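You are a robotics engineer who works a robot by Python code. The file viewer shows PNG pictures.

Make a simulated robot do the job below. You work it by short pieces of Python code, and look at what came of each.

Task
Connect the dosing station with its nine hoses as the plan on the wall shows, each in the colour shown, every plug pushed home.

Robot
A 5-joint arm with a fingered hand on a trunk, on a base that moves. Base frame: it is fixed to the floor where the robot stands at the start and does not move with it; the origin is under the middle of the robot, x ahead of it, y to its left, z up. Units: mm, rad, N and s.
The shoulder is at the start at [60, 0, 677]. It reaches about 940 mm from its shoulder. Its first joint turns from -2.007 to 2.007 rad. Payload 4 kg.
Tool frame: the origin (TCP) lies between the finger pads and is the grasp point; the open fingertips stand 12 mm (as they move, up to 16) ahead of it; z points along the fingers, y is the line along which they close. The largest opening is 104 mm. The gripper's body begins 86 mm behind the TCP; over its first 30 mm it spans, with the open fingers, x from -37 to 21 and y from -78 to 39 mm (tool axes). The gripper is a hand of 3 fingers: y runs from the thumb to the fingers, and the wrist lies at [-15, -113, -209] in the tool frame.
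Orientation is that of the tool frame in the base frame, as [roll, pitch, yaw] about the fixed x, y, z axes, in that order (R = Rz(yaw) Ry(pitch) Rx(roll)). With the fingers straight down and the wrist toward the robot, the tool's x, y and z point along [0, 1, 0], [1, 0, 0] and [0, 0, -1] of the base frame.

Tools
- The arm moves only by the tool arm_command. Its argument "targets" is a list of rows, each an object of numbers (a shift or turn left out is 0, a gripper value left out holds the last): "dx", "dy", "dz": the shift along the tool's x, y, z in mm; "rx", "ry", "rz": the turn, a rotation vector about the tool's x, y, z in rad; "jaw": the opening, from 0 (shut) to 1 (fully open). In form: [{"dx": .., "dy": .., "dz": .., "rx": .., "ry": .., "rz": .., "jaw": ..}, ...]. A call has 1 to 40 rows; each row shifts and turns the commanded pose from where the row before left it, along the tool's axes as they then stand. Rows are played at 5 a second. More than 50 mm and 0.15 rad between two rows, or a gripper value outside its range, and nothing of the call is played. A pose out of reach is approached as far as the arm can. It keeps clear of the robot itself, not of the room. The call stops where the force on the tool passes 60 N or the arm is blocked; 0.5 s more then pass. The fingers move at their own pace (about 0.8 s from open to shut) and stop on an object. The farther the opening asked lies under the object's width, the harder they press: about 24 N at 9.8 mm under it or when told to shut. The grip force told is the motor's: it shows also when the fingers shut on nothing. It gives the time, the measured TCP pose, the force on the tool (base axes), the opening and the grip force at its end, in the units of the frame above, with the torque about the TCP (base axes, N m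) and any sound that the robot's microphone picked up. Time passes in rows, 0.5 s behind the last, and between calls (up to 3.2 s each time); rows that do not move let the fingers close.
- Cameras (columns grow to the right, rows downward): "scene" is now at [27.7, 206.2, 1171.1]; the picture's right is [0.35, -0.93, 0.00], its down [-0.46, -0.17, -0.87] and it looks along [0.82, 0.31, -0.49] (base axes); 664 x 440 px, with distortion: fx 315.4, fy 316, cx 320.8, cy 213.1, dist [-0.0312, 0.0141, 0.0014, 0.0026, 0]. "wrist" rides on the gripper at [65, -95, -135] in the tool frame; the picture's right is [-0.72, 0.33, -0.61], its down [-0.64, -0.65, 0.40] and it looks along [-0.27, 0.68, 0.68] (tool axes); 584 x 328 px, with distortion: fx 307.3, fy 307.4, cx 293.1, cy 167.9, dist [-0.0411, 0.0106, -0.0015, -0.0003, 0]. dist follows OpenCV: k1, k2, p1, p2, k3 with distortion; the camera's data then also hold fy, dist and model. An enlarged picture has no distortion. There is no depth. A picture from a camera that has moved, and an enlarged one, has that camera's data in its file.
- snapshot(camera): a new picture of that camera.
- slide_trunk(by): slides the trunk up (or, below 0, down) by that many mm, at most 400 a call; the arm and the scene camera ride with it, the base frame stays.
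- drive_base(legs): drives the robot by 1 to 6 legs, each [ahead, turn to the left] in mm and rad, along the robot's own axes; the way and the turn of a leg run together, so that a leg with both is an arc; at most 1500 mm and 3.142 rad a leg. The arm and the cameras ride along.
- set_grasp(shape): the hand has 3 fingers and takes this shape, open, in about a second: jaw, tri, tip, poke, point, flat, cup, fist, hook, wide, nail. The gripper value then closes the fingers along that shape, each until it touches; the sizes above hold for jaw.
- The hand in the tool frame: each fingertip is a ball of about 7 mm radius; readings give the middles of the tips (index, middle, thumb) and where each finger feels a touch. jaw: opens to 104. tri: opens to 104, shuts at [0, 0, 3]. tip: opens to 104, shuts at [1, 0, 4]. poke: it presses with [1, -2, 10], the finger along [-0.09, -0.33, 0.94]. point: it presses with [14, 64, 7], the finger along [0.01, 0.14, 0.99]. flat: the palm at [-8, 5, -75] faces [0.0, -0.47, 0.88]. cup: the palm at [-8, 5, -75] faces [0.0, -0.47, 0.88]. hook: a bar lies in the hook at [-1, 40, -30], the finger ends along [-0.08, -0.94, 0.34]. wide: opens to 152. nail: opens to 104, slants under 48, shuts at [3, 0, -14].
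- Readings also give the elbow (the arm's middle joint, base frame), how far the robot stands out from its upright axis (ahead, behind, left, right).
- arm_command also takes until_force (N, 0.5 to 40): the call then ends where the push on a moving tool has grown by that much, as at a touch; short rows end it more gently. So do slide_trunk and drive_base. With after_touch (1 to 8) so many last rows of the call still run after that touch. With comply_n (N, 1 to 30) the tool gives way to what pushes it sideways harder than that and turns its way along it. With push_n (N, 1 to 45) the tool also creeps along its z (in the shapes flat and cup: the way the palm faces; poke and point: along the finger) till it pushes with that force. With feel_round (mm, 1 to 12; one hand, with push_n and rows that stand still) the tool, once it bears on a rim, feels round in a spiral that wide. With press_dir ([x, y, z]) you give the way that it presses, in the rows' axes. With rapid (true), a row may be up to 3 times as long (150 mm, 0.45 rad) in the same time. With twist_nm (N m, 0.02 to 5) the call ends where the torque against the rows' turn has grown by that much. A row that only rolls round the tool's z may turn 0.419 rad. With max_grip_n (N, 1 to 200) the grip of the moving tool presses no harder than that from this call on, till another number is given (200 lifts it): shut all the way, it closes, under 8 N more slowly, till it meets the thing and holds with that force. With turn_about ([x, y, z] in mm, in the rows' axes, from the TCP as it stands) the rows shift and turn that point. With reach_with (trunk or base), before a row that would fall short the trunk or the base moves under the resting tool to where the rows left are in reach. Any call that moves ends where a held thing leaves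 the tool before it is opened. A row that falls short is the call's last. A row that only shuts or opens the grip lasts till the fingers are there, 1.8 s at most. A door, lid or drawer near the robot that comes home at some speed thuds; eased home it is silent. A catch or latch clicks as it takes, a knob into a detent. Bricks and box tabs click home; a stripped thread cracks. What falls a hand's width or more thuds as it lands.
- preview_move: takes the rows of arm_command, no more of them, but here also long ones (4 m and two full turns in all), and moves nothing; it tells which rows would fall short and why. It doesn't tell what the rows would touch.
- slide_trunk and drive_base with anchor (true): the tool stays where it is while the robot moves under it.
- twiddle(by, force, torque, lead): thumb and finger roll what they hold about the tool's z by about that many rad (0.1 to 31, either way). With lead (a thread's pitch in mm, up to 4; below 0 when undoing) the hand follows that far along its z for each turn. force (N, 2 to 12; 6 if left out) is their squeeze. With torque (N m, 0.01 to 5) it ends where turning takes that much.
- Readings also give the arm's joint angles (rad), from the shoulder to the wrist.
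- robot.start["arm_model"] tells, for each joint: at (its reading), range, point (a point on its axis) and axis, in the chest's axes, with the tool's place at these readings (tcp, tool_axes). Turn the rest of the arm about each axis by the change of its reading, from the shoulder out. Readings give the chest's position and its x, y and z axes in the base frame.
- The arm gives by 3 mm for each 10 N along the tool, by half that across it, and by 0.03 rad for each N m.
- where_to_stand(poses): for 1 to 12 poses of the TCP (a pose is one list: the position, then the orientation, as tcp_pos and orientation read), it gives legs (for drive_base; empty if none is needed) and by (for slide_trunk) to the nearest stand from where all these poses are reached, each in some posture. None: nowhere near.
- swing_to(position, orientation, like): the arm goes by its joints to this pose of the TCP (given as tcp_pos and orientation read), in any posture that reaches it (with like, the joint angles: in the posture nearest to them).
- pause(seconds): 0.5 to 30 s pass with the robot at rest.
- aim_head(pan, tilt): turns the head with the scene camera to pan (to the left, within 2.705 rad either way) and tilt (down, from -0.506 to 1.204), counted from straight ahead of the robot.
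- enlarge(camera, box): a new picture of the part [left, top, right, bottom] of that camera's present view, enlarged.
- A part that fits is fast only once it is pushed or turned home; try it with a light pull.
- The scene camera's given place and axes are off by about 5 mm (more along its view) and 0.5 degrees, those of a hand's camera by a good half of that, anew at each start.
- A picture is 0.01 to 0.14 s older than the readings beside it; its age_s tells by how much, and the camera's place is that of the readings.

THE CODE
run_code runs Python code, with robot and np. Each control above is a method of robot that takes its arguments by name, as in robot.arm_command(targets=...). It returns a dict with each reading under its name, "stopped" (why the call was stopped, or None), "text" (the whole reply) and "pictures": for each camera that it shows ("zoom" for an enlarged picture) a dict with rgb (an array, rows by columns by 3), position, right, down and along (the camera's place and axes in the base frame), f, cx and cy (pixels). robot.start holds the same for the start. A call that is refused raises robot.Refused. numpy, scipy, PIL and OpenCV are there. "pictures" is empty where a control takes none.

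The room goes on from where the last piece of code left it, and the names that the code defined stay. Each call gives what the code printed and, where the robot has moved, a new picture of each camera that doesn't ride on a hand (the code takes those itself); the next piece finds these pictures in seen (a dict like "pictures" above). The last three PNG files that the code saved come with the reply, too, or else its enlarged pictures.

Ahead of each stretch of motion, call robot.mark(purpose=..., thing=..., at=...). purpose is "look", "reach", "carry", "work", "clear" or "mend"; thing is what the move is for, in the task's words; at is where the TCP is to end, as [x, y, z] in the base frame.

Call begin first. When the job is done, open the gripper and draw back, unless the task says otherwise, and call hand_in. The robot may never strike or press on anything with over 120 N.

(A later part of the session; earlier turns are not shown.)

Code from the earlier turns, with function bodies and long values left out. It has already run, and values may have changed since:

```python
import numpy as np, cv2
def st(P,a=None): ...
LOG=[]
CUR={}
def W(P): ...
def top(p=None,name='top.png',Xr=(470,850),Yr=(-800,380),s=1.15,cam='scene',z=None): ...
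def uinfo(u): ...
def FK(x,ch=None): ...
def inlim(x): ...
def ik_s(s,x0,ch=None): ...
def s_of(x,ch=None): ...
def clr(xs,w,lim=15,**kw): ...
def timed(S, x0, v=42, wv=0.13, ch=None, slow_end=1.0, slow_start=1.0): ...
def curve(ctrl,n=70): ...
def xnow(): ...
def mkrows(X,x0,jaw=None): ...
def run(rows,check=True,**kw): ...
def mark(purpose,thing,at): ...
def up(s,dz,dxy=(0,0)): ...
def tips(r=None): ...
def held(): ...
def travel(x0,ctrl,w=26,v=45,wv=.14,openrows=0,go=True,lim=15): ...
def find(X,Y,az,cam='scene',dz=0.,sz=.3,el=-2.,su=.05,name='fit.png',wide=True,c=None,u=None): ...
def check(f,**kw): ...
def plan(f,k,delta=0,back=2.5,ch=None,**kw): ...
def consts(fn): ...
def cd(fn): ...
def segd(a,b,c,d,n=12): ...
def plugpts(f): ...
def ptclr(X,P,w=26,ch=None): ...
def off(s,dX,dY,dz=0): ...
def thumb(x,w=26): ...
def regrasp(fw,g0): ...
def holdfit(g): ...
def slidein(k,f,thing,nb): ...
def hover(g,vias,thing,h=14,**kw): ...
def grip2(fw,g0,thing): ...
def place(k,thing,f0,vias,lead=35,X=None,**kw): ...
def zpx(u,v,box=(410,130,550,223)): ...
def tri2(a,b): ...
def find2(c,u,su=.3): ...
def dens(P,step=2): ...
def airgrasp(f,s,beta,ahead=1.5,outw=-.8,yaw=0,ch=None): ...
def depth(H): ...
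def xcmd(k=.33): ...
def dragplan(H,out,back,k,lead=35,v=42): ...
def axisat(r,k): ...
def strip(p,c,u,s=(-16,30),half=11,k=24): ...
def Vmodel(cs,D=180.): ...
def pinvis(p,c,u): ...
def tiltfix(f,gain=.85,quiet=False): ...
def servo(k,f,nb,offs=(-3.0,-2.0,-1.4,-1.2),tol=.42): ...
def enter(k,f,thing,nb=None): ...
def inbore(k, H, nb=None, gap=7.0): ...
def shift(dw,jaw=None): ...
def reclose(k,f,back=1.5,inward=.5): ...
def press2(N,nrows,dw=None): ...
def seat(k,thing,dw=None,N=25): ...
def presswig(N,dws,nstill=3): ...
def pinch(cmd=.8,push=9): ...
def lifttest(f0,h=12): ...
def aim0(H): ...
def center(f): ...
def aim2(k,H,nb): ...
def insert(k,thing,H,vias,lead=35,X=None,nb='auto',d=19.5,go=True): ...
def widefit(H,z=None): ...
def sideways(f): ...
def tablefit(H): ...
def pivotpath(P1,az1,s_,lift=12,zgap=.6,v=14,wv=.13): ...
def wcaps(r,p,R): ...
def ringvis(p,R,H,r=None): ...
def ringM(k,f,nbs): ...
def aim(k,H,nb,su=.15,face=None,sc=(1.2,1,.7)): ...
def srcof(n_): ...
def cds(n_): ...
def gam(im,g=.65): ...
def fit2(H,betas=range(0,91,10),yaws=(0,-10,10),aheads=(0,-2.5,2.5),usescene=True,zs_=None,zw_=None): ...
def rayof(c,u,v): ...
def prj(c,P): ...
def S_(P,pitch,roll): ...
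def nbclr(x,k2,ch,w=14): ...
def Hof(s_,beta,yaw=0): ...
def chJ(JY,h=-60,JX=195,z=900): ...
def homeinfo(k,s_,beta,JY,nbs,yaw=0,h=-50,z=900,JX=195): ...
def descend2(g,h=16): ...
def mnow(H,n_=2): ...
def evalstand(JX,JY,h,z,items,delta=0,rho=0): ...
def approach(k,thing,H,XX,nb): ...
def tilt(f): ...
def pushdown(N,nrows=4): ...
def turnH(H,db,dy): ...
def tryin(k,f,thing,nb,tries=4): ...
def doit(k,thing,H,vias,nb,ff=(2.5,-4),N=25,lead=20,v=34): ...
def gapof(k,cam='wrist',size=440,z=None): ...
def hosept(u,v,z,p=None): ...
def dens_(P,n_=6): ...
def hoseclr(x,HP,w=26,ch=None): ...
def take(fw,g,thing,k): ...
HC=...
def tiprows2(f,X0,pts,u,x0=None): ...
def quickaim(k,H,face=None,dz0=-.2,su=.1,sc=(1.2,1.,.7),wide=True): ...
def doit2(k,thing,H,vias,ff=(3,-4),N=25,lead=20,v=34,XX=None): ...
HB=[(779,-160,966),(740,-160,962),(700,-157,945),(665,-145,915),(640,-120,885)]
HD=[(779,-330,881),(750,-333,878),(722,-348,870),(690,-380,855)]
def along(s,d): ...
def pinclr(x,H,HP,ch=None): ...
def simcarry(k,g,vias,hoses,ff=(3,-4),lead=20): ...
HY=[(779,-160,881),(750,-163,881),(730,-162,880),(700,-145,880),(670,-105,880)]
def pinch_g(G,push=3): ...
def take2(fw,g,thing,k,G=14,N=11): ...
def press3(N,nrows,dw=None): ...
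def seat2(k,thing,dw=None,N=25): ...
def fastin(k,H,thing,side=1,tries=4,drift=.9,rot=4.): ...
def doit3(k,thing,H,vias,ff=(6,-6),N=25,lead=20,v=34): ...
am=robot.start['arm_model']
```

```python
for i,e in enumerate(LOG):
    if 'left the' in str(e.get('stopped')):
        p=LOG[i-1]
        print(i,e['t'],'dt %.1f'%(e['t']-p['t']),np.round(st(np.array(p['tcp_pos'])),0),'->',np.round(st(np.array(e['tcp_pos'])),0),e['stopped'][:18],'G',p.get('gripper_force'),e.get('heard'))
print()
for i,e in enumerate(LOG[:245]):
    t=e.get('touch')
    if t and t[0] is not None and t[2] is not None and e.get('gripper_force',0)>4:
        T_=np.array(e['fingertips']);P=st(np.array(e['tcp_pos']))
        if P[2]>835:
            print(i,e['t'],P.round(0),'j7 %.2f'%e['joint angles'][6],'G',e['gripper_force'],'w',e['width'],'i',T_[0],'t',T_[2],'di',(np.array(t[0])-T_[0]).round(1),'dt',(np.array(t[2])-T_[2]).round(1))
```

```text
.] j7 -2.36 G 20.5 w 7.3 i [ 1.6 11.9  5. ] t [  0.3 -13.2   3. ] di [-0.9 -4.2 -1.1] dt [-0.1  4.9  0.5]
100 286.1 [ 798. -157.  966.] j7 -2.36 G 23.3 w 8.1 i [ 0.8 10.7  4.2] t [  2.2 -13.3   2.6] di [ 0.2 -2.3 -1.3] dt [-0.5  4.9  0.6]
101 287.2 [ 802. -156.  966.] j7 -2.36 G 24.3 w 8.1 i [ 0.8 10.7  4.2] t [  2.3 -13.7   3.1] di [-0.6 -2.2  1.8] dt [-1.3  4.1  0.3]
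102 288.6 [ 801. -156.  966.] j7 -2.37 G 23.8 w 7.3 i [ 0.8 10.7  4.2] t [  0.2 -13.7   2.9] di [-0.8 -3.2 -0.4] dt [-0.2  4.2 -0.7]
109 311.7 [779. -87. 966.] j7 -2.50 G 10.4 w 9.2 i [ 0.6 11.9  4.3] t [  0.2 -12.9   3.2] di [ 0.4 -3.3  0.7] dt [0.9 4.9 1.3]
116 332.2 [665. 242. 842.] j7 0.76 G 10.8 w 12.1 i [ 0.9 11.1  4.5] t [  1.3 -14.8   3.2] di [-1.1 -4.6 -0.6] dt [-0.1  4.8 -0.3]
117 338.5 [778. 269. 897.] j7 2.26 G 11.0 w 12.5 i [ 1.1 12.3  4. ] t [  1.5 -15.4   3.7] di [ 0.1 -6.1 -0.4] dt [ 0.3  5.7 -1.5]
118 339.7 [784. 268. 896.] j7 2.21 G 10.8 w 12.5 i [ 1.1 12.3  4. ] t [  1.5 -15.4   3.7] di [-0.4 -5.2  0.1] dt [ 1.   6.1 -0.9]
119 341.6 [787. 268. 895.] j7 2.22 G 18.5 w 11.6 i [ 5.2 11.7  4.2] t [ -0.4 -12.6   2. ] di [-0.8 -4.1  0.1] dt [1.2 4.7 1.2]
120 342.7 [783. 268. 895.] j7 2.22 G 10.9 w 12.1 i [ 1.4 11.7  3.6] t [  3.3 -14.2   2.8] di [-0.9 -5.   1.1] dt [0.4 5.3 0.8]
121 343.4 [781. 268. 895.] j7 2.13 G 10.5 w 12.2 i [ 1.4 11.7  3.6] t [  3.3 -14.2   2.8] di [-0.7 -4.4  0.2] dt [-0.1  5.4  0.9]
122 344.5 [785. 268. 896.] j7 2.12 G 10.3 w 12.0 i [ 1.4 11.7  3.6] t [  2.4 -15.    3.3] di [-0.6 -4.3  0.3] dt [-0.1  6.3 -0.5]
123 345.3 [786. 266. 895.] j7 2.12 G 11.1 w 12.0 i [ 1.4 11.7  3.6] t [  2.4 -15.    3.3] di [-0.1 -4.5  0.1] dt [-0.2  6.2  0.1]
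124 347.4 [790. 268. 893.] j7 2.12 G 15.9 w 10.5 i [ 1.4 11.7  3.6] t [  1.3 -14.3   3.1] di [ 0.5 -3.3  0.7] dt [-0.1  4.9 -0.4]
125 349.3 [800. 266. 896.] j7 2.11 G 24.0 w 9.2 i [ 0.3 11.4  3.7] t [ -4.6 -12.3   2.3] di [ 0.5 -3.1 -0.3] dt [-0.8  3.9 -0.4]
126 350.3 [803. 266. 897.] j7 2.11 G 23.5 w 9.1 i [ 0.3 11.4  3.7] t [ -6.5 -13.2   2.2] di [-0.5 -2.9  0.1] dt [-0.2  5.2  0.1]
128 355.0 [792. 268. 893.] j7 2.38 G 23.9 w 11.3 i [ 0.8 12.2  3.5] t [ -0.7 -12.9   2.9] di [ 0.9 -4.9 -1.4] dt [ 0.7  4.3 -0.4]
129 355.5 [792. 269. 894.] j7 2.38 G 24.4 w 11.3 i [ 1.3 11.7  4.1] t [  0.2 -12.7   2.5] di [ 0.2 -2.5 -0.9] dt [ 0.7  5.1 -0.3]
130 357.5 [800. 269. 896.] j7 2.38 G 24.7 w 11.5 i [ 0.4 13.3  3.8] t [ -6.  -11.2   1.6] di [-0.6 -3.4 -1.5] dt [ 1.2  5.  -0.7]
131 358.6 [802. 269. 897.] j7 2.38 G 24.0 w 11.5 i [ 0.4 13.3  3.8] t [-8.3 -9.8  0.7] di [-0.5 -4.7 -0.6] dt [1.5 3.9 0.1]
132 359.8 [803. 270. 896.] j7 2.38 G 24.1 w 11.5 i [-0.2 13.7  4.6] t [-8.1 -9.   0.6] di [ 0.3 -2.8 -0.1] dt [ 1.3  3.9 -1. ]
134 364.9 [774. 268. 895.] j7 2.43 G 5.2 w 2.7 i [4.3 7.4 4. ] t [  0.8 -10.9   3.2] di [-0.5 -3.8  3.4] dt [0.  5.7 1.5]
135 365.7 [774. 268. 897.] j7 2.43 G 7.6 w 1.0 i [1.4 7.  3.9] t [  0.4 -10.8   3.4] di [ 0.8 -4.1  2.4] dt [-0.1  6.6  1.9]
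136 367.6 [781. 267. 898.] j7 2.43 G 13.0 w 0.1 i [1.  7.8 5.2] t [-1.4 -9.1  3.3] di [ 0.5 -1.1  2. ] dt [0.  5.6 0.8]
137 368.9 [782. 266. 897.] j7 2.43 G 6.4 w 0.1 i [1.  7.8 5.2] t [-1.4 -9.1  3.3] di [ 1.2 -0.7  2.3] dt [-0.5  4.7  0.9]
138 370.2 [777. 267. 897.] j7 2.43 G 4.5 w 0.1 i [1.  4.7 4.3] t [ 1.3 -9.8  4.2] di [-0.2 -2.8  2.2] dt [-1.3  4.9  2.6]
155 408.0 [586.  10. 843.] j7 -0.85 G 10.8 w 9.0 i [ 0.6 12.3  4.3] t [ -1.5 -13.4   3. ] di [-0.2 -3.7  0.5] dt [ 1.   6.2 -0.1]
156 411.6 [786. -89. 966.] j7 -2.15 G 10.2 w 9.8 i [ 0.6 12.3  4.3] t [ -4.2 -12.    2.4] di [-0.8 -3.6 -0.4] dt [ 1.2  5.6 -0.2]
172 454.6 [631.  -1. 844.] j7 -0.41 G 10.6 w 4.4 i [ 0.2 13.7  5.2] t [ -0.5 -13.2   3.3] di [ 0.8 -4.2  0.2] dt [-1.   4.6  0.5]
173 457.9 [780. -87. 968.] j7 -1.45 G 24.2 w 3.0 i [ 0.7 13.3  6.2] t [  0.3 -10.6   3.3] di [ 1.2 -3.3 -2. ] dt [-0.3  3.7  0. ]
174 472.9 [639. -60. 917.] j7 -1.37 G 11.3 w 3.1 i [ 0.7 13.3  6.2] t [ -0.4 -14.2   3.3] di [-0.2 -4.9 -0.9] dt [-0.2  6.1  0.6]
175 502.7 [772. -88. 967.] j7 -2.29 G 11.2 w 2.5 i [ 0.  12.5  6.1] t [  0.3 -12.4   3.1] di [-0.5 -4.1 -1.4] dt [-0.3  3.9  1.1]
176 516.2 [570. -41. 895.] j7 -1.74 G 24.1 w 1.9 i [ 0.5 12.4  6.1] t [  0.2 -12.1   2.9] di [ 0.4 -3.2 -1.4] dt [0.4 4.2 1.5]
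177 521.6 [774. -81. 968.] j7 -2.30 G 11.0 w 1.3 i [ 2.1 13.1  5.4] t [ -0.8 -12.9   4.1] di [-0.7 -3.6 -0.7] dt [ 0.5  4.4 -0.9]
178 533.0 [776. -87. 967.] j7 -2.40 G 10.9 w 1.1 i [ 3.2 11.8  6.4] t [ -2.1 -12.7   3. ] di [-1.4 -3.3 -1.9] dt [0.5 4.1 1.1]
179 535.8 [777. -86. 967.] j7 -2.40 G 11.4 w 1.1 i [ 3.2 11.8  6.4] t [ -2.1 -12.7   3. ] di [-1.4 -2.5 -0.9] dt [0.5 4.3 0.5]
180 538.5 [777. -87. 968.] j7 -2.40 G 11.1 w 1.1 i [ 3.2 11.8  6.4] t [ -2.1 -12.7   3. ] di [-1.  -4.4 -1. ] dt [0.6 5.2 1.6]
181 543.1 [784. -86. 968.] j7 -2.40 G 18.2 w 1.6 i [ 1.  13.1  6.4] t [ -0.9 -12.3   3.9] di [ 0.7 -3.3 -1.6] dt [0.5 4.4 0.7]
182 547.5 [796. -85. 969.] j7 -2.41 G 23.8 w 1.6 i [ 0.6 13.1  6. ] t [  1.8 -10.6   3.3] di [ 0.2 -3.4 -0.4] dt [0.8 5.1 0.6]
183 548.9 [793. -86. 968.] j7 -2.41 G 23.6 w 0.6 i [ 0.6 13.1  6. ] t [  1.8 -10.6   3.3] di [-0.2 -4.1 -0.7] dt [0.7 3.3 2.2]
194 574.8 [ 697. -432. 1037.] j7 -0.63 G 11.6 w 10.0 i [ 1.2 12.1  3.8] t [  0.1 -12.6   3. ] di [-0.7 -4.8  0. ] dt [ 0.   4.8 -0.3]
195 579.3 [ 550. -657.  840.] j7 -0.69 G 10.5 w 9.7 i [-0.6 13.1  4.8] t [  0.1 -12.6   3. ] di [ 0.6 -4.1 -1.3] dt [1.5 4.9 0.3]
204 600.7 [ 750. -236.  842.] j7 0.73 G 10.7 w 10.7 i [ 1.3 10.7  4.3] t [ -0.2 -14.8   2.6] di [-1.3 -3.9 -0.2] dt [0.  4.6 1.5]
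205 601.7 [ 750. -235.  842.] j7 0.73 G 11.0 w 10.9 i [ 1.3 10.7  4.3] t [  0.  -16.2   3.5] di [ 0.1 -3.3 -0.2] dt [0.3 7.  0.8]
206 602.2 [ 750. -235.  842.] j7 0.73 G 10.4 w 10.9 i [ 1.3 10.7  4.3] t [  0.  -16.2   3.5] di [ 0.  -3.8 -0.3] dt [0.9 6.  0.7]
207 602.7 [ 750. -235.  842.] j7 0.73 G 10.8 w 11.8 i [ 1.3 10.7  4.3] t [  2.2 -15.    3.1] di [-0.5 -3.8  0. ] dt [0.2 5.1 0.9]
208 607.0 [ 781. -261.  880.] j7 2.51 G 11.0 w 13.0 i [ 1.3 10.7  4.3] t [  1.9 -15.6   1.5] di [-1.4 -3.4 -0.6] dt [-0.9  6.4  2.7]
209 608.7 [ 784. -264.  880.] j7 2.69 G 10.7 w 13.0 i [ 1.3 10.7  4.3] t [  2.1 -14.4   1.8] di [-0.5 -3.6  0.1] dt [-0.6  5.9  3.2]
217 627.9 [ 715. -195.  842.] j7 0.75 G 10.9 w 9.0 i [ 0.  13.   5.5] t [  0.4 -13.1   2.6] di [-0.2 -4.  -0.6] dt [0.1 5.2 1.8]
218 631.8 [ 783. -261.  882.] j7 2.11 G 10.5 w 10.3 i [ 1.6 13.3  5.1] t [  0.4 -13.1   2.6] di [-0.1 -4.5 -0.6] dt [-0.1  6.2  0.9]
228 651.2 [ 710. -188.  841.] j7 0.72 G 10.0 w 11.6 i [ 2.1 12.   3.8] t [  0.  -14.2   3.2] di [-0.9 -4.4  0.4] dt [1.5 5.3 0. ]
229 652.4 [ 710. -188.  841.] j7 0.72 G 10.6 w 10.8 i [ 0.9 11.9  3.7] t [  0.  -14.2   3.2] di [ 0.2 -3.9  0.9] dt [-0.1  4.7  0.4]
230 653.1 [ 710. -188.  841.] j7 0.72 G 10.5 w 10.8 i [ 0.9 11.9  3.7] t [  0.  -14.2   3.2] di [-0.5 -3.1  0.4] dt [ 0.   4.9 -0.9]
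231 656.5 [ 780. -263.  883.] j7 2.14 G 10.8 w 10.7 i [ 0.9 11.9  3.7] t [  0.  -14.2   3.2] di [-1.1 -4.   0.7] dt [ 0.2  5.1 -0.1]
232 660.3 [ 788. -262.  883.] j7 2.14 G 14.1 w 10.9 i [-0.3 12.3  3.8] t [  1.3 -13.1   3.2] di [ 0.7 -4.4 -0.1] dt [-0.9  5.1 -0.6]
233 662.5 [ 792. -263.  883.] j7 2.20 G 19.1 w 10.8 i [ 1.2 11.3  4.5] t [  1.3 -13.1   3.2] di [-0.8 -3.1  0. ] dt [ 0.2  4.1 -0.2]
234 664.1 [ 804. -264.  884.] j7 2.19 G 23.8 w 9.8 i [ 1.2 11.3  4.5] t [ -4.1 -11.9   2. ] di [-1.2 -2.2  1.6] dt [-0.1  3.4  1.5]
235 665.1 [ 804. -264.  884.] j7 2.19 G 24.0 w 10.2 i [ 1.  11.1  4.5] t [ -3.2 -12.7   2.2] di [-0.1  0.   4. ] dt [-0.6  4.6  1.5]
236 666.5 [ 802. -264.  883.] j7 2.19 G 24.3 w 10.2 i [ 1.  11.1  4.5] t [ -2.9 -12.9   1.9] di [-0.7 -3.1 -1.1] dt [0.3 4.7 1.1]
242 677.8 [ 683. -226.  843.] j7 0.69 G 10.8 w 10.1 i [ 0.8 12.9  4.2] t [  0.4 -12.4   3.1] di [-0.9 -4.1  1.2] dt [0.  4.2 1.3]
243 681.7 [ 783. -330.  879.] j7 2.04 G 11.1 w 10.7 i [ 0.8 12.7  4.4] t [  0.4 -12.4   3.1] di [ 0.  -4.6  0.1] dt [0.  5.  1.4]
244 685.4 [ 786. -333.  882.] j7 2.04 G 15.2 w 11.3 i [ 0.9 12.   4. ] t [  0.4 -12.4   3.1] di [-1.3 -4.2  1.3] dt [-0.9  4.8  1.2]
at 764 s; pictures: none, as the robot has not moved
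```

```python
for i,e in enumerate(LOG):
    if 'left the' in str(e.get('stopped')):
        p=LOG[i-1]
        print(i,e['t'],'dt %.1f'%(e['t']-p['t']),np.round(st(np.array(p['tcp_pos'])),0),'->',np.round(st(np.array(e['tcp_pos'])),0),e['stopped'][:18],'G',p.get('gripper_force'),e.get('heard'),'j7',e['joint angles'][6])
print()
last=-9
for i,e in enumerate(LOG[:100]):
    t=e.get('touch')
    if t and t[0] is not None and t[2] is not None and 4<e.get('gripper_force',0)<13:
        T_=np.array(e['fingertips']);P=st(np.array(e['tcp_pos']))
        if P[2]>835:
            print(i,e['t'],P.round(0),'j7 %.2f'%e['joint angles'][6],'G',e['gripper_force'],'w',e['width'],'i',T_[0],'t',T_[2])
print(LOG[0].keys())
```

```text
8 30.9 dt 1.6 [689.  83. 837.] -> [689.  84. 853.] stopped in row 6:  G 20.0 None j7 0.679
26 96.2 dt 1.7 [785.  19. 897.] -> [778.  24. 895.] stopped in row 7:  G 8.0 None j7 2.628
167 446.9 dt 3.0 [591.   9. 831.] -> [607.  -9. 832.] stopped in row 13: G 24.0 None j7 -0.833
190 566.3 dt 0.8 [ 745. -708.  831.] -> [ 744. -707.  834.] stopped in row 2:  G 2.8 None j7 -0.559
210 610.4 dt 1.7 [ 784. -264.  880.] -> [ 784. -264.  880.] stopped in row 1:  G 10.7 None j7 2.69
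245 686.5 dt 1.1 [ 786. -333.  882.] -> [ 785. -333.  883.] stopped in row 3:  G 15.2 None j7 2.035
261 721.5 dt 4.2 [ 651. -203.  841.] -> [ 778. -211.  920.] stopped in row 17: G 11.1 None j7 2.288
277 751.7 dt 3.7 [ 766. -160.  838.] -> [ 776. -211.  920.] stopped in row 16: G 10.3 None j7 2.358
283 764.0 dt 4.0 [ 745. -147.  839.] -> [ 779. -211.  922.] stopped in row 15: G 6.3 thud j7 2.238

21 61.3 [730.  58. 902.] j7 1.62 G 5.9 w 10.6 i [ 0.8 11.6  4.5] t [  1.4 -15.1   3.1]
22 64.4 [775.  25. 896.] j7 2.38 G 6.0 w 10.4 i [ 0.8 11.6  4.5] t [  0.1 -15.2   3.2]
23 75.7 [774.  25. 896.] j7 2.38 G 5.9 w 11.8 i [ 0.8 11.6  4.5] t [  0.1 -15.2   3.2]
24 86.4 [774.  25. 896.] j7 2.38 G 6.1 w 11.7 i [ 0.8 11.6  4.5] t [  0.1 -15.2   3.2]
25 94.5 [785.  19. 897.] j7 2.37 G 8.0 w 12.3 i [ 0.7 10.6  3.8] t [  0.5 -13.5   4. ]
44 142.9 [ 674. -226. 1257.] j7 -1.15 G 10.6 w 8.1 i [ 0.6 11.3  5. ] t [  2.  -12.8   2.7]
45 151.6 [ 772. -156.  881.] j7 -1.84 G 10.5 w 8.2 i [ 0.6 11.3  5. ] t [  1.4 -13.9   3.3]
59 187.3 [774. 107. 898.] j7 2.02 G 11.0 w 11.9 i [ 1.1 10.4  3.7] t [  2.5 -15.1   3. ]
62 193.2 [803. 104. 901.] j7 2.04 G 12.3 w 8.7 i [0.8 8.  2.9] t [ 2.7 -8.9  0.7]
63 194.6 [798. 105. 901.] j7 2.04 G 4.2 w 10.7 i [1.4 8.9 4.1] t [ 3.6 -8.6  1.3]
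68 210.5 [779. -90. 882.] j7 -2.05 G 10.7 w 9.0 i [ 1.9 12.1  5.3] t [  0.1 -13.4   2.8]
80 237.4 [775. 189. 897.] j7 2.16 G 10.7 w 12.0 i [ 0.1 12.9  4.3] t [ -0.6 -14.2   3. ]
89 258.3 [776. 267. 895.] j7 2.31 G 10.8 w 14.4 i [ 0.9 13.4  2.8] t [  1.3 -12.7   1.9]
97 280.2 [ 780. -158.  964.] j7 -2.39 G 10.3 w 8.1 i [ 0.7 12.   4.4] t [ -0.3 -13.7   3.2]
98 281.3 [ 785. -156.  965.] j7 -2.37 G 10.8 w 8.1 i [ 0.7 12.   4.4] t [ -0.3 -13.7   3.2]
dict_keys(['stopped', 'text', 't', 'tcp_pos', 'orientation', 'force', 'wrist_torque', 'width', 'gripper_force', 'shape', 'fingertips', 'joint angles', 'elbow', 'trunk travel left (down, up)', 'robot x, y, heading', 'stands out', 'chest position', 'chest axes', 'head pan, tilt'])
at 764 s; pictures: none, as the robot has not moved
```

```python
print(srcof('top') or cds('top'))
p=top(Xr=(470,830),Yr=(-780,120),s=1.5)
zz=robot.snapshot(camera='wrist')['pictures']['wrist']
top(p=zz,name='topw.png',Xr=(560,830),Yr=(-480,-60),s=2.5,cam='wrist')
```

```text
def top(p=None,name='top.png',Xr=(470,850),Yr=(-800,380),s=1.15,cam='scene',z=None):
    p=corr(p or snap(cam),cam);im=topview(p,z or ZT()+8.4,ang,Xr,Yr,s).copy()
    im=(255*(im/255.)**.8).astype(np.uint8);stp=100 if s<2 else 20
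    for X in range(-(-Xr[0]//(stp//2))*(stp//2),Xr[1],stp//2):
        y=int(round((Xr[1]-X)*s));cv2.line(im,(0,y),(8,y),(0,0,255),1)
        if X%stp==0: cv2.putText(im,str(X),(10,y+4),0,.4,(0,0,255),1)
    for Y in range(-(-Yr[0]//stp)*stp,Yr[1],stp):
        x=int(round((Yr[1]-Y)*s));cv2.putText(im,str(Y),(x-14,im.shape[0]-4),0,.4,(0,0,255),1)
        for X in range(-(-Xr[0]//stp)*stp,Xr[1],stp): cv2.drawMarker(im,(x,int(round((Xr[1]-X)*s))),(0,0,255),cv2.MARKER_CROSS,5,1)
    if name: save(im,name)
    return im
at 764 s; pictures: top.png, topw.png
```

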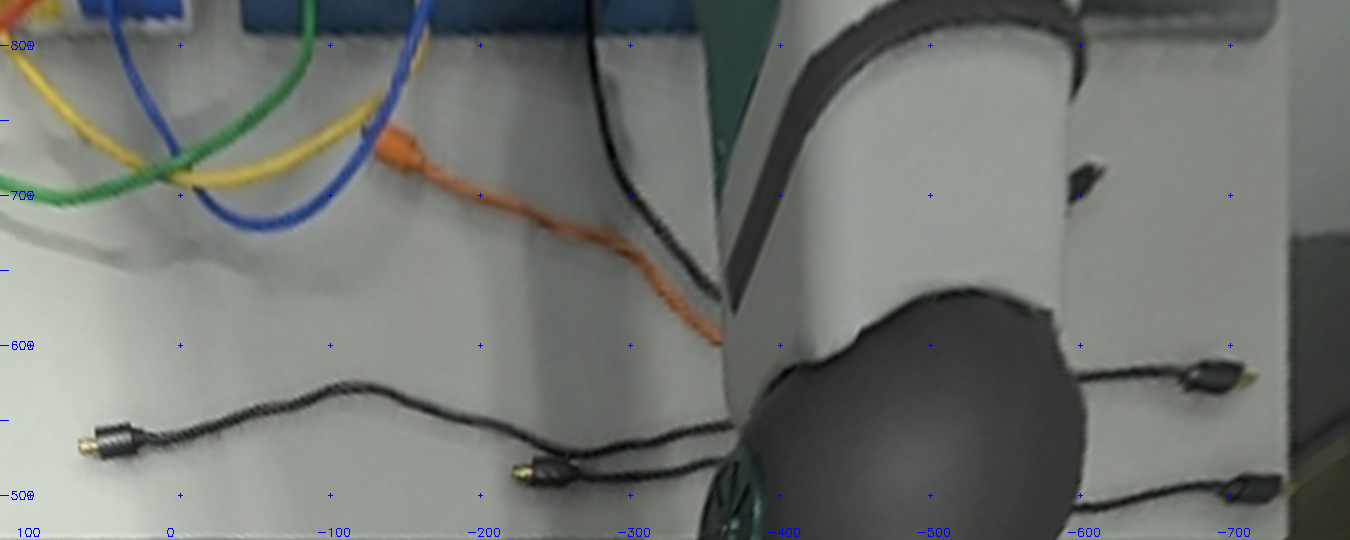

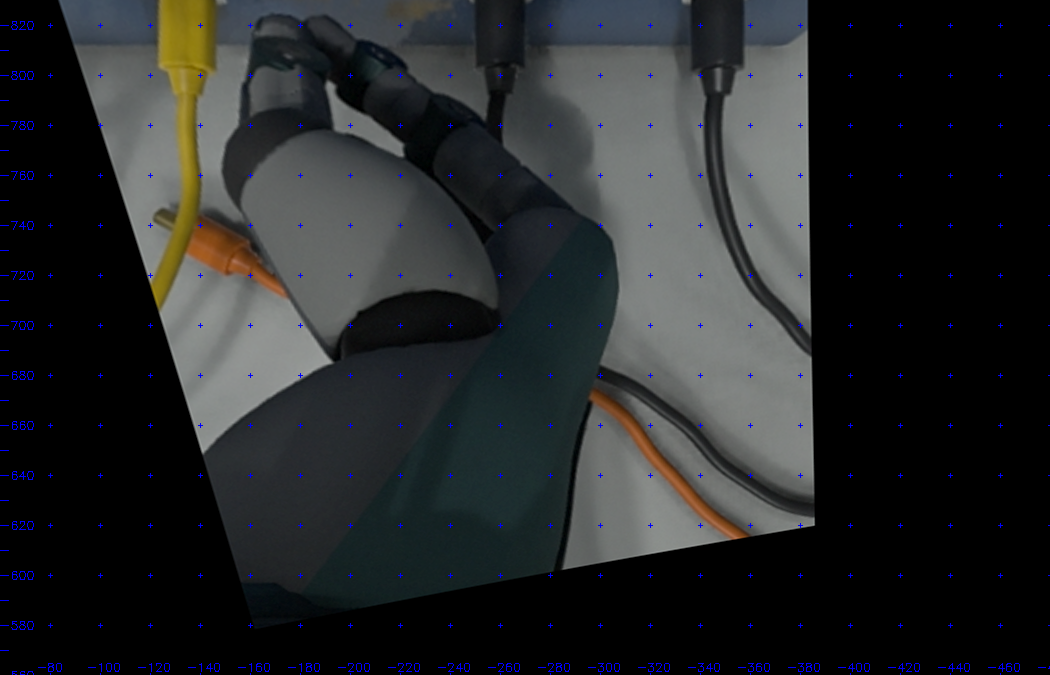

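```python
fs=find(733,-143,58,'wrist',name='fit.png')
print(st(fs['c']),uinfo(fs['u']),fs['frac'])
for d in (-3,0,3): 
    g=plan(fs,'WATER',d,back=0,rho=-1)
print(HB,HY,HC,HD)
print(cds('doit3'))
```

```text
plug [ 733.  -143.   829.7] az 58.0 el -2.0 [0] 0.0 shift [0. 0. 0.]
[ 733.    -143.     829.676] az 58.0 el -2.0 0.0
grasp [-0.702  0.646  1.551 -0.026  1.058] s 1.0 beta 47.9 True {'table': (0.2, 'ttip', 0)} | home [-0.631  0.806  0.912  0.785  2.268] True roll 52.0 {'unit': (-1.0, 'ttip', 0), 'plug C': (10.2, 'prox', 0)}
grasp [-0.703  0.656  1.485  0.098  0.968] s 1.0 beta 42.3 True {'table': (0.3, 'ttip', 0)} | home [-0.627  0.874  0.756  0.94   2.171] True roll 49.0 {'unit': (-1.0, 'ttip', 0), 'plug C': (13.1, 'prox', 0)}
grasp [-0.704  0.67   1.424  0.197  0.886] s 1.0 beta 37.6 True {'table': (0.4, 'ttip', 0), 'plug 4': (18.8, 'prox', 0)} | home [-0.624  0.965  0.563  1.102  2.097] True roll 46.0 {'unit': (-1.0, 'ttip', 0), 'plug C': (15.7, 'prox', 0)}
[(779, -160, 966), (740, -160, 962), (700, -157, 945), (665, -145, 915), (640, -120, 885)] [(779, -160, 881), (750, -163, 881), (730, -162, 880), (700, -145, 880), (670, -105, 880)] [array([ 779.282, -259.378,  881.   ]), array([ 752.808, -259.963,  879.   ]), array([ 727.416, -269.386,  873.   ]), array([ 706.523, -287.397,  863.   ]), array([ 693.976, -307.232,  852.   ]), array([ 682.688, -337.076,  840.   ]), array([ 672.709, -377.634,  828.   ])] [(779, -330, 881), (750, -333, 878), (722, -348, 870), (690, -380, 855)]
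doit3: TY None None build_slice2 delete_subsc center H C1 turnH H build_list1 ff list_extend C6 C0 =>Hf; carry_plan k, Hf 'ct' [] Hf 'ut' [] vias 17.5 lead, v 0.14 ('d', 'lead', 'v', 'wv') C8 unpack_seque =>x0, X; min clr X 3 None binary_slice 14 20 C3 .values C0 get_iter v_ swap build_list0 swap get_iter for_iter =>v_; v_ 0 [] list_append jump_backwar end_for swap =>v_; 20 build_list1 + C1 2 bool(>) pop_jump_if_ all <code object <genexpr> at 0x7f5c9144f730, file "code289", line 39> make_functio X get_iter C0 C1 pop_jump_if_  raise_vararg mark 'carry' thing FK X -1 [] C1 0 [] C3 run mkrows X, x0 C2 False ('check',) C2 =>r; held C0 pop_jump_if_ print 'LOST ON THE WAY' C1 return_const fastin k, Hf thing, H 'ut' [] 0 [] 0 bool(>) pop_jump_if_ 1 jump_forward -1 ('side',) C4 unpack_seque =>f, ok; ok pop_jump_if_ f 'ring' [] 'X' [] f 'c' [] - =>lat; lat lat axes C0 0 [] @ axes C0 0 [] * -= =>lat; seat2 k, thing np .linalg .norm lat C1 1.2 bool(>) pop_jump_if_ 0.8 lat * jump_forward None N ('N',) C4 =>ok; f, ok build_tuple2 return_value swap swap =>v_; reraise
at 764 s; pictures: fit.png
```

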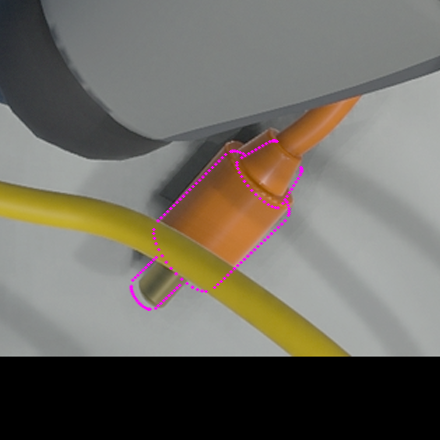

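```python
g=plan(fs,'WATER',2,back=0,rho=-1)
x0=xnow();s0=s_of(x0);sg=s_of(g['x'])
def via_(P,a,s0,sg): return np.r_[W(P),s0[3:]+a*(sg-s0)[3:]]
ctrl=[s0,via_((728,-214,925),.1,s0,sg),via_((692,-205,882),.6,s0,sg),off(sg,-22,-32,17),off(sg,-7,-10,13),off(sg,-1.5,-2,12.5)]
X=travel(x0,ctrl,go=False)
for HP,n in ((HY,'Y'),(HB,'B'),(HC,'C')):
    print(n,[hoseclr(x,HP,26) for x in X])
print(hoseclr(g['x'],HY,26),hoseclr(g['x'],HB,26))
print(cds('hoseclr'));print(cds('pinclr'))
```

```text
grasp [-0.703  0.665  1.444  0.166  0.913] s 1.0 beta 39.1 True {'table': (0.4, 'ttip', 0)} | home [-0.625  0.931  0.635  1.046  2.12 ] True roll 47.0 {'unit': (-1.0, 'ttip', 0), 'plug C': (14.9, 'prox', 0)}
rows 15 lim True {'table': (12.9, 'ttip', 14)}
Y [[(53.4, 'ttip'), (56.2, 'tip'), (61.7, 'dist')], [(51.9, 'ttip'), (55.8, 'tip'), (60.9, 'tdist')], [(49.0, 'ttip'), (55.4, 'tip'), (58.6, 'tdist')], [(43.7, 'ttip'), (54.3, 'tdist'), (54.4, 'tip')], [(39.4, 'ttip'), (49.9, 'tdist'), (52.5, 'tip')], [(35.1, 'ttip'), (45.1, 'tdist'), (50.7, 'tip')], [(31.5, 'ttip'), (40.3, 'tdist'), (48.3, 'tip')], [(28.2, 'ttip'), (35.8, 'tdist'), (43.4, 'tprox')], [(25.1, 'ttip'), (31.0, 'tdist'), (38.0, 'tprox')], [(22.5, 'ttip'), (26.1, 'tdist'), (31.9, 'tprox')], [(21.5, 'ttip'), (22.1, 'tdist'), (25.9, 'tprox')], [(19.5, 'tdist'), (20.6, 'tprox'), (22.0, 'ttip')], [(11.3, 'tprox'), (12.9, 'tdist'), (17.3, 'mid')], [(2.6, 'tprox'), (7.2, 'thenar'), (7.6, 'tdist')], [(-0.9, 'tprox'), (3.0, 'thenar'), (7.0, 'tdist')]]
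B [[(25.2, 'tprox'), (26.7, 'tdist'), (35.2, 'ttip')], [(25.3, 'tprox'), (26.8, 'tdist'), (34.7, 'ttip')], [(25.9, 'tprox'), (27.4, 'tdist'), (34.1, 'ttip')], [(25.8, 'tprox'), (27.2, 'tdist'), (33.7, 'ttip')], [(26.7, 'tprox'), (28.2, 'tdist'), (35.2, 'ttip')], [(28.1, 'tprox'), (29.6, 'tdist'), (37.2, 'ttip')], [(29.0, 'tprox'), (30.5, 'tdist'), (39.4, 'ttip')], [(29.4, 'tprox'), (30.9, 'tdist'), (41.8, 'ttip')], [(29.8, 'tprox'), (31.3, 'tdist'), (38.3, 'thenar')], [(31.0, 'tprox'), (32.8, 'thenar'), (33.1, 'tdist')], [(27.1, 'thenar'), (30.9, 'tprox'), (36.1, 'tdist')], [(22.3, 'thenar'), (28.7, 'tprox'), (39.0, 'tdist')], [(14.7, 'thenar'), (23.8, 'tprox'), (32.9, 'palm')], [(7.9, 'thenar'), (21.7, 'palm'), (22.0, 'tprox')], [(5.5, 'thenar'), (17.8, 'palm'), (22.3, 'tprox')]]
C [[(14.9, 'prox'), (15.9, 'mid'), (26.5, 'dist')], [(18.1, 'prox'), (19.1, 'mid'), (27.0, 'dist')], [(21.3, 'prox'), (22.3, 'mid'), (29.5, 'dist')], [(21.8, 'prox'), (22.8, 'mid'), (31.4, 'dist')], [(20.6, 'prox'), (21.6, 'mid'), (31.4, 'dist')], [(18.7, 'prox'), (19.7, 'mid'), (31.2, 'dist')], [(17.3, 'prox'), (18.3, 'mid'), (32.5, 'dist')], [(17.0, 'prox'), (18.0, 'mid'), (34.1, 'm1')], [(19.1, 'prox'), (20.1, 'mid'), (33.0, 'm1')], [(23.7, 'prox'), (24.7, 'mid'), (31.7, 'm1')], [(30.3, 'prox'), (31.5, 'mid'), (32.5, 'm1')], [(36.0, 'm1'), (37.7, 'prox'), (38.1, 'palm')], [(41.8, 'palm'), (42.2, 'm1'), (48.8, 'prox')], [(46.1, 'palm'), (48.1, 'm1'), (58.1, 'prox')], [(47.8, 'palm'), (50.6, 'm1'), (61.6, 'prox')]]
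[(-0.8, 'thenar'), (4.8, 'tprox'), (9.0, 'prox')] [(10.8, 'thenar'), (18.6, 'palm'), (20.1, 'wrist')]
hoseclr: FK x, ch C2 unpack_seque =>p, R; dens_ HP C1 =>P; build_list0 =>o; handcaps w C1 get_iter for_iter unpack_seque =>n_, a_; =>b_, r_; st p, R a_ @ + C1 =>A_; st p, R b_ @ + C1 =>B_; B_ A_ - =>d_; np .clip P, A_ - d_ @ max d_, d_ @ 1e-09 C2 / 0 1 C3 =>t; o .append round float np .linalg .norm P, A_ - t None None build_slice2 None build_tuple2 [] d_ * - 1 ('axis',) C2 .min C0 r_ - 3 - C1 1 C2 n_ build_tuple2 C1 jump_backwar end_for sorted o C1 None 3 binary_slice return_value 


pinclr: FK x, ch C2 unpack_seque =>p, R; st p, R H 'ct' [] 10 H 'ut' [] * - @ + C1 =>A_; st p, R H 'ct' [] 22 H 'ut' [] * + @ + C1 =>B_; dens_ HP C1 =>P; B_ A_ - =>d_; np .clip P, A_ - d_ @ d_, d_ @ / 0 1 C3 =>t; round float np .linalg .norm P, A_ - t None None build_slice2 None build_tuple2 [] d_ * - 1 ('axis',) C2 3 - np .where t 0.72 > 3.6 8.4 C3 - .min C0 C1 1 C2 return_value
at 764 s; pictures: none, as the robot has not moved
```

```python
mark('mend','orange hose, left plug',FK(g['x'])[0])
r=travel(x0,ctrl)
fw=check(fs,name='fit.png')
print(st(fw['c']),uinfo(fw['u']),fw['frac'])
t_=top(Xr=(470,830),Yr=(-780,120),s=1.5)
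```

```text
rows 15 lim True {'table': (12.9, 'ttip', 14)}
t 768.0 stop None tcp [633.2, 395.0, 845.6] st [ 731.8 -146.6  845.6] ori [-3.117, -0.646, 1.787] F [0.3, -0.3, 0.6] M [0.02, -0.01, 0.02] w 24.0 gf 0.0 q [-0.7    0.646  1.436  0.194  0.911] chest [155.0, -222.4, 898.5]
plug [ 731.6 -143.4  829.7] az 59.9 el -2.4 [69] 0.91 shift [-1.4 -0.4  0. ]
[ 731.625 -143.386  829.677] az 59.9 el -2.4 0.9078947368421053
at 768 s; pictures: scene, fit.png, top.png
```

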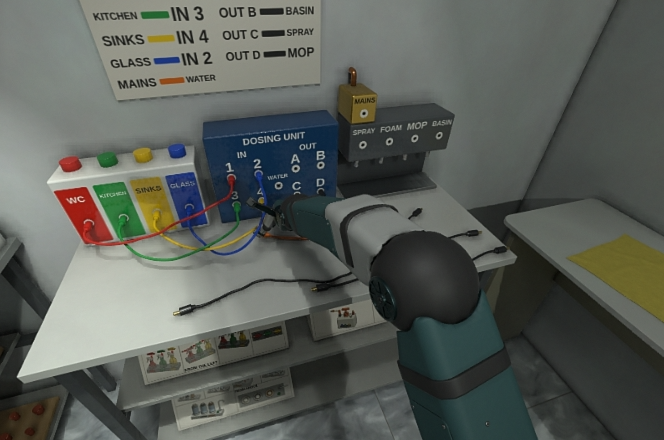

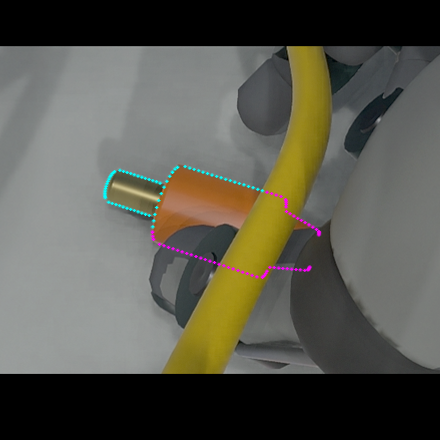

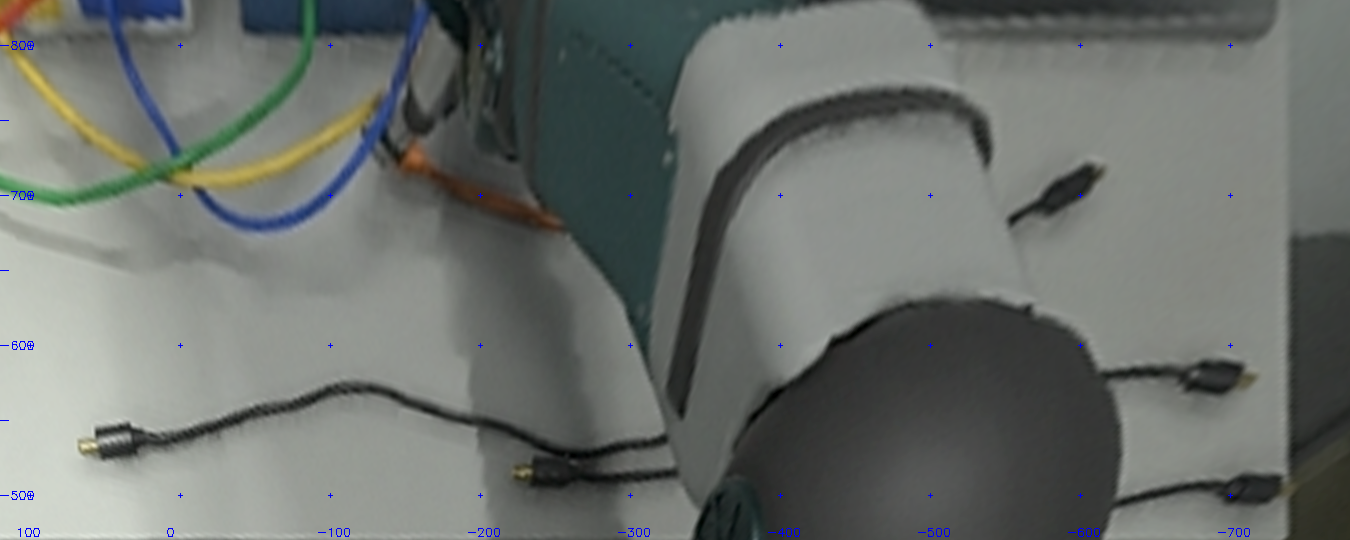

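```python
g2=regrasp(fw,g);sg=s_of(g2['x']);xl=ik_s(up(sg,11),g2['x']);sl=s_of(xl)
def same(P,s): return np.r_[W(P),s[3:]]
ctrl=[sl,same((706,-172,841),sl),same((640,-182,842),sl),same((598,-135,843),sl),same((592,-70,843),sl),same((594,-22,843),sl)]
X=timed(curve(ctrl,90),xl,v=36,wv=.14)
print(len(X),all(inlim(x) for x in X),clr(X,14,15))
HB2=HB+[(645,-70,862),(680,-10,850)]
print([hoseclr(x,HB2,14)[0] for x in X]);print([hoseclr(x,HY,14)[0] for x in X])
```

```text
12 True {'table': (8.5, 'ttip', 2)}
[(6.4, 'thenar'), (13.8, 'thenar'), (27.0, 'thenar'), (46.0, 'thenar'), (51.2, 'tdist'), (39.8, 'mid'), (15.9, 'prox'), (6.4, 'prox'), (6.8, 'prox'), (9.6, 'prox'), (15.3, 'prox'), (16.9, 'prox')]
[(1.4, 'tprox'), (13.8, 'tprox'), (28.8, 'mid'), (47.7, 'mid'), (57.2, 'prox'), (55.9, 'prox'), (44.3, 'prox'), (34.0, 'prox'), (39.7, 'prox'), (49.3, 'prox'), (54.0, 'm1'), (55.6, 'm1')]
at 768 s; pictures: none, as the robot has not moved
```

```python
f0,H1,m=take(fw,g,'orange hose, left plug','WATER')
print('m',m,'w',CUR['width'],H1['ct'],H1['ut'])
if held():
    x0=xnow();sl=s_of(x0)
    ctrl=[sl,same((706,-172,841),sl),same((640,-182,842),sl),same((596,-135,843),sl),same((590,-70,843),sl),same((592,-22,843),sl)]
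    X=timed(curve(ctrl,90),x0,v=36,wv=.14)
    mark('carry','orange hose, left plug (draw slack)',FK(X[-1])[0])
    r=run(mkrows(X,x0),False);tips()
    t_=top(Xr=(470,830),Yr=(-780,120),s=1.5)
```

```text
t 769.5 stop None tcp [629.7, 396.3, 833.0] st [ 730.1 -143.3  833. ] ori [-3.129, -0.61, 1.828] F [0.4, -0.3, 0.4] M [0.0, 0.01, -0.03] w 24.0 gf 0.0 q [-0.705  0.667  1.428  0.197  0.867] chest [155.1, -222.4, 898.5]
  > touch: [[-5.0, 20.9, 11.5], -, -]
   at touch [-0.1  1.8 -0.4]
t 770.8 stop None tcp [628.6, 395.5, 832.1] st [ 728.8 -143.1  832.1] ori [-3.127, -0.611, 1.827] F [0.3, -1.1, 3.9] M [0.02, -0.02, 0.02] w 12.2 gf 4.4 q [-0.705  0.665  1.435  0.192  0.869] chest [154.9, -222.6, 898.6]
  > mean force: [-0.01, -0.18, 2.46]
  > touch: [[-2.5, 13.7, 8.9], -, [0.5, -8.6, 4.7]]
t 771.3 stop None tcp [628.6, 395.4, 832.9] st [ 728.7 -143.2  832.9] ori [-3.127, -0.611, 1.827] F [-0.3, -0.3, 3.0] M [-0.01, 0.06, -0.03] w 14.8 gf 23.8 q [-0.707  0.665  1.435  0.192  0.869] chest [154.9, -222.5, 898.5]
   tips [4.4, 13.3, 4.5] [-0.3, -11.1, 1.4] mid [-8.7, -3.7, -50.2]
t 772.4 stop None tcp [629.0, 395.7, 832.9] st [ 729.2 -143.2  832.9] ori [-3.133, -0.608, 1.83] F [0.3, -0.8, 11.8] M [0.04, -0.04, 0.04] w 12.2 gf 24.6 q [-0.707  0.67   1.429  0.192  0.866] chest [154.9, -223.4, 898.3]
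  > mean force: [0.14, -0.43, 8.64]
  > touch: [[-1.4, 11.6, 4.7], -, [0.8, -7.8, 3.9]]
   tips [0.4, 13.8, 2.9] [1.2, -11.0, 2.1] mid [-8.4, -3.6, -57.9]
plug [ 731.3 -143.4  829.7] az 63.4 el -2.5 [68] 0.85 shift [ 1.1 -2.1  0. ]
   ct [1.  1.  2.1] beta 37.3 yaw -1.5 ahead 0.4 outward -1.36
t 773.4 stop None tcp [629.8, 394.7, 838.8] st [ 729.1 -144.5  838.8] ori [-3.122, -0.603, 1.825] F [-0.4, 0.6, -0.4] M [0.0, -0.04, -0.02] w 12.4 gf 10.7 q [-0.707  0.654  1.424  0.222  0.866] chest [154.9, -221.4, 898.3]
  > touch: [[0.2, 9.6, 4.4], -, [1.4, -7.5, 3.5]]
in hand [1.26 0.55 2.39] beta 36.7 yaw 2.5 az 59.3 el -2.3 inl [72] 0.88
   pin 11.34 (q 0.39 0.21) cos fit 0.188 by pin 0.207
   m [0.9 1.3] axis-tp -1.32 gf 10.7
m 1.0860653758471077 w 12.4 [1.255 0.549 2.394] [0.793 0.051 0.607]
t 775.8 stop stopped in row 9: the held thing left the tool; the commanded pose is now the measured one tcp [499.9, 335.6, 844.7] st [594.  -98.5 844.7] ori [-3.128, -0.604, 1.94] F [-0.5, 0.1, -0.3] M [-0.02, 0.0, -0.02] w 0.2 gf 1.9 q [-0.815  0.34   1.918  0.037  0.862] chest [154.9, -222.8, 898.5]
  > stopped in row 9: the held thing left the tool; the commanded pose is now the measured one
   tips [1.2, 8.0, 4.7] [0.2, -5.9, 2.6] mid [-9.0, -3.5, -48.3]
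at 776 s; pictures: scene, top.png
```

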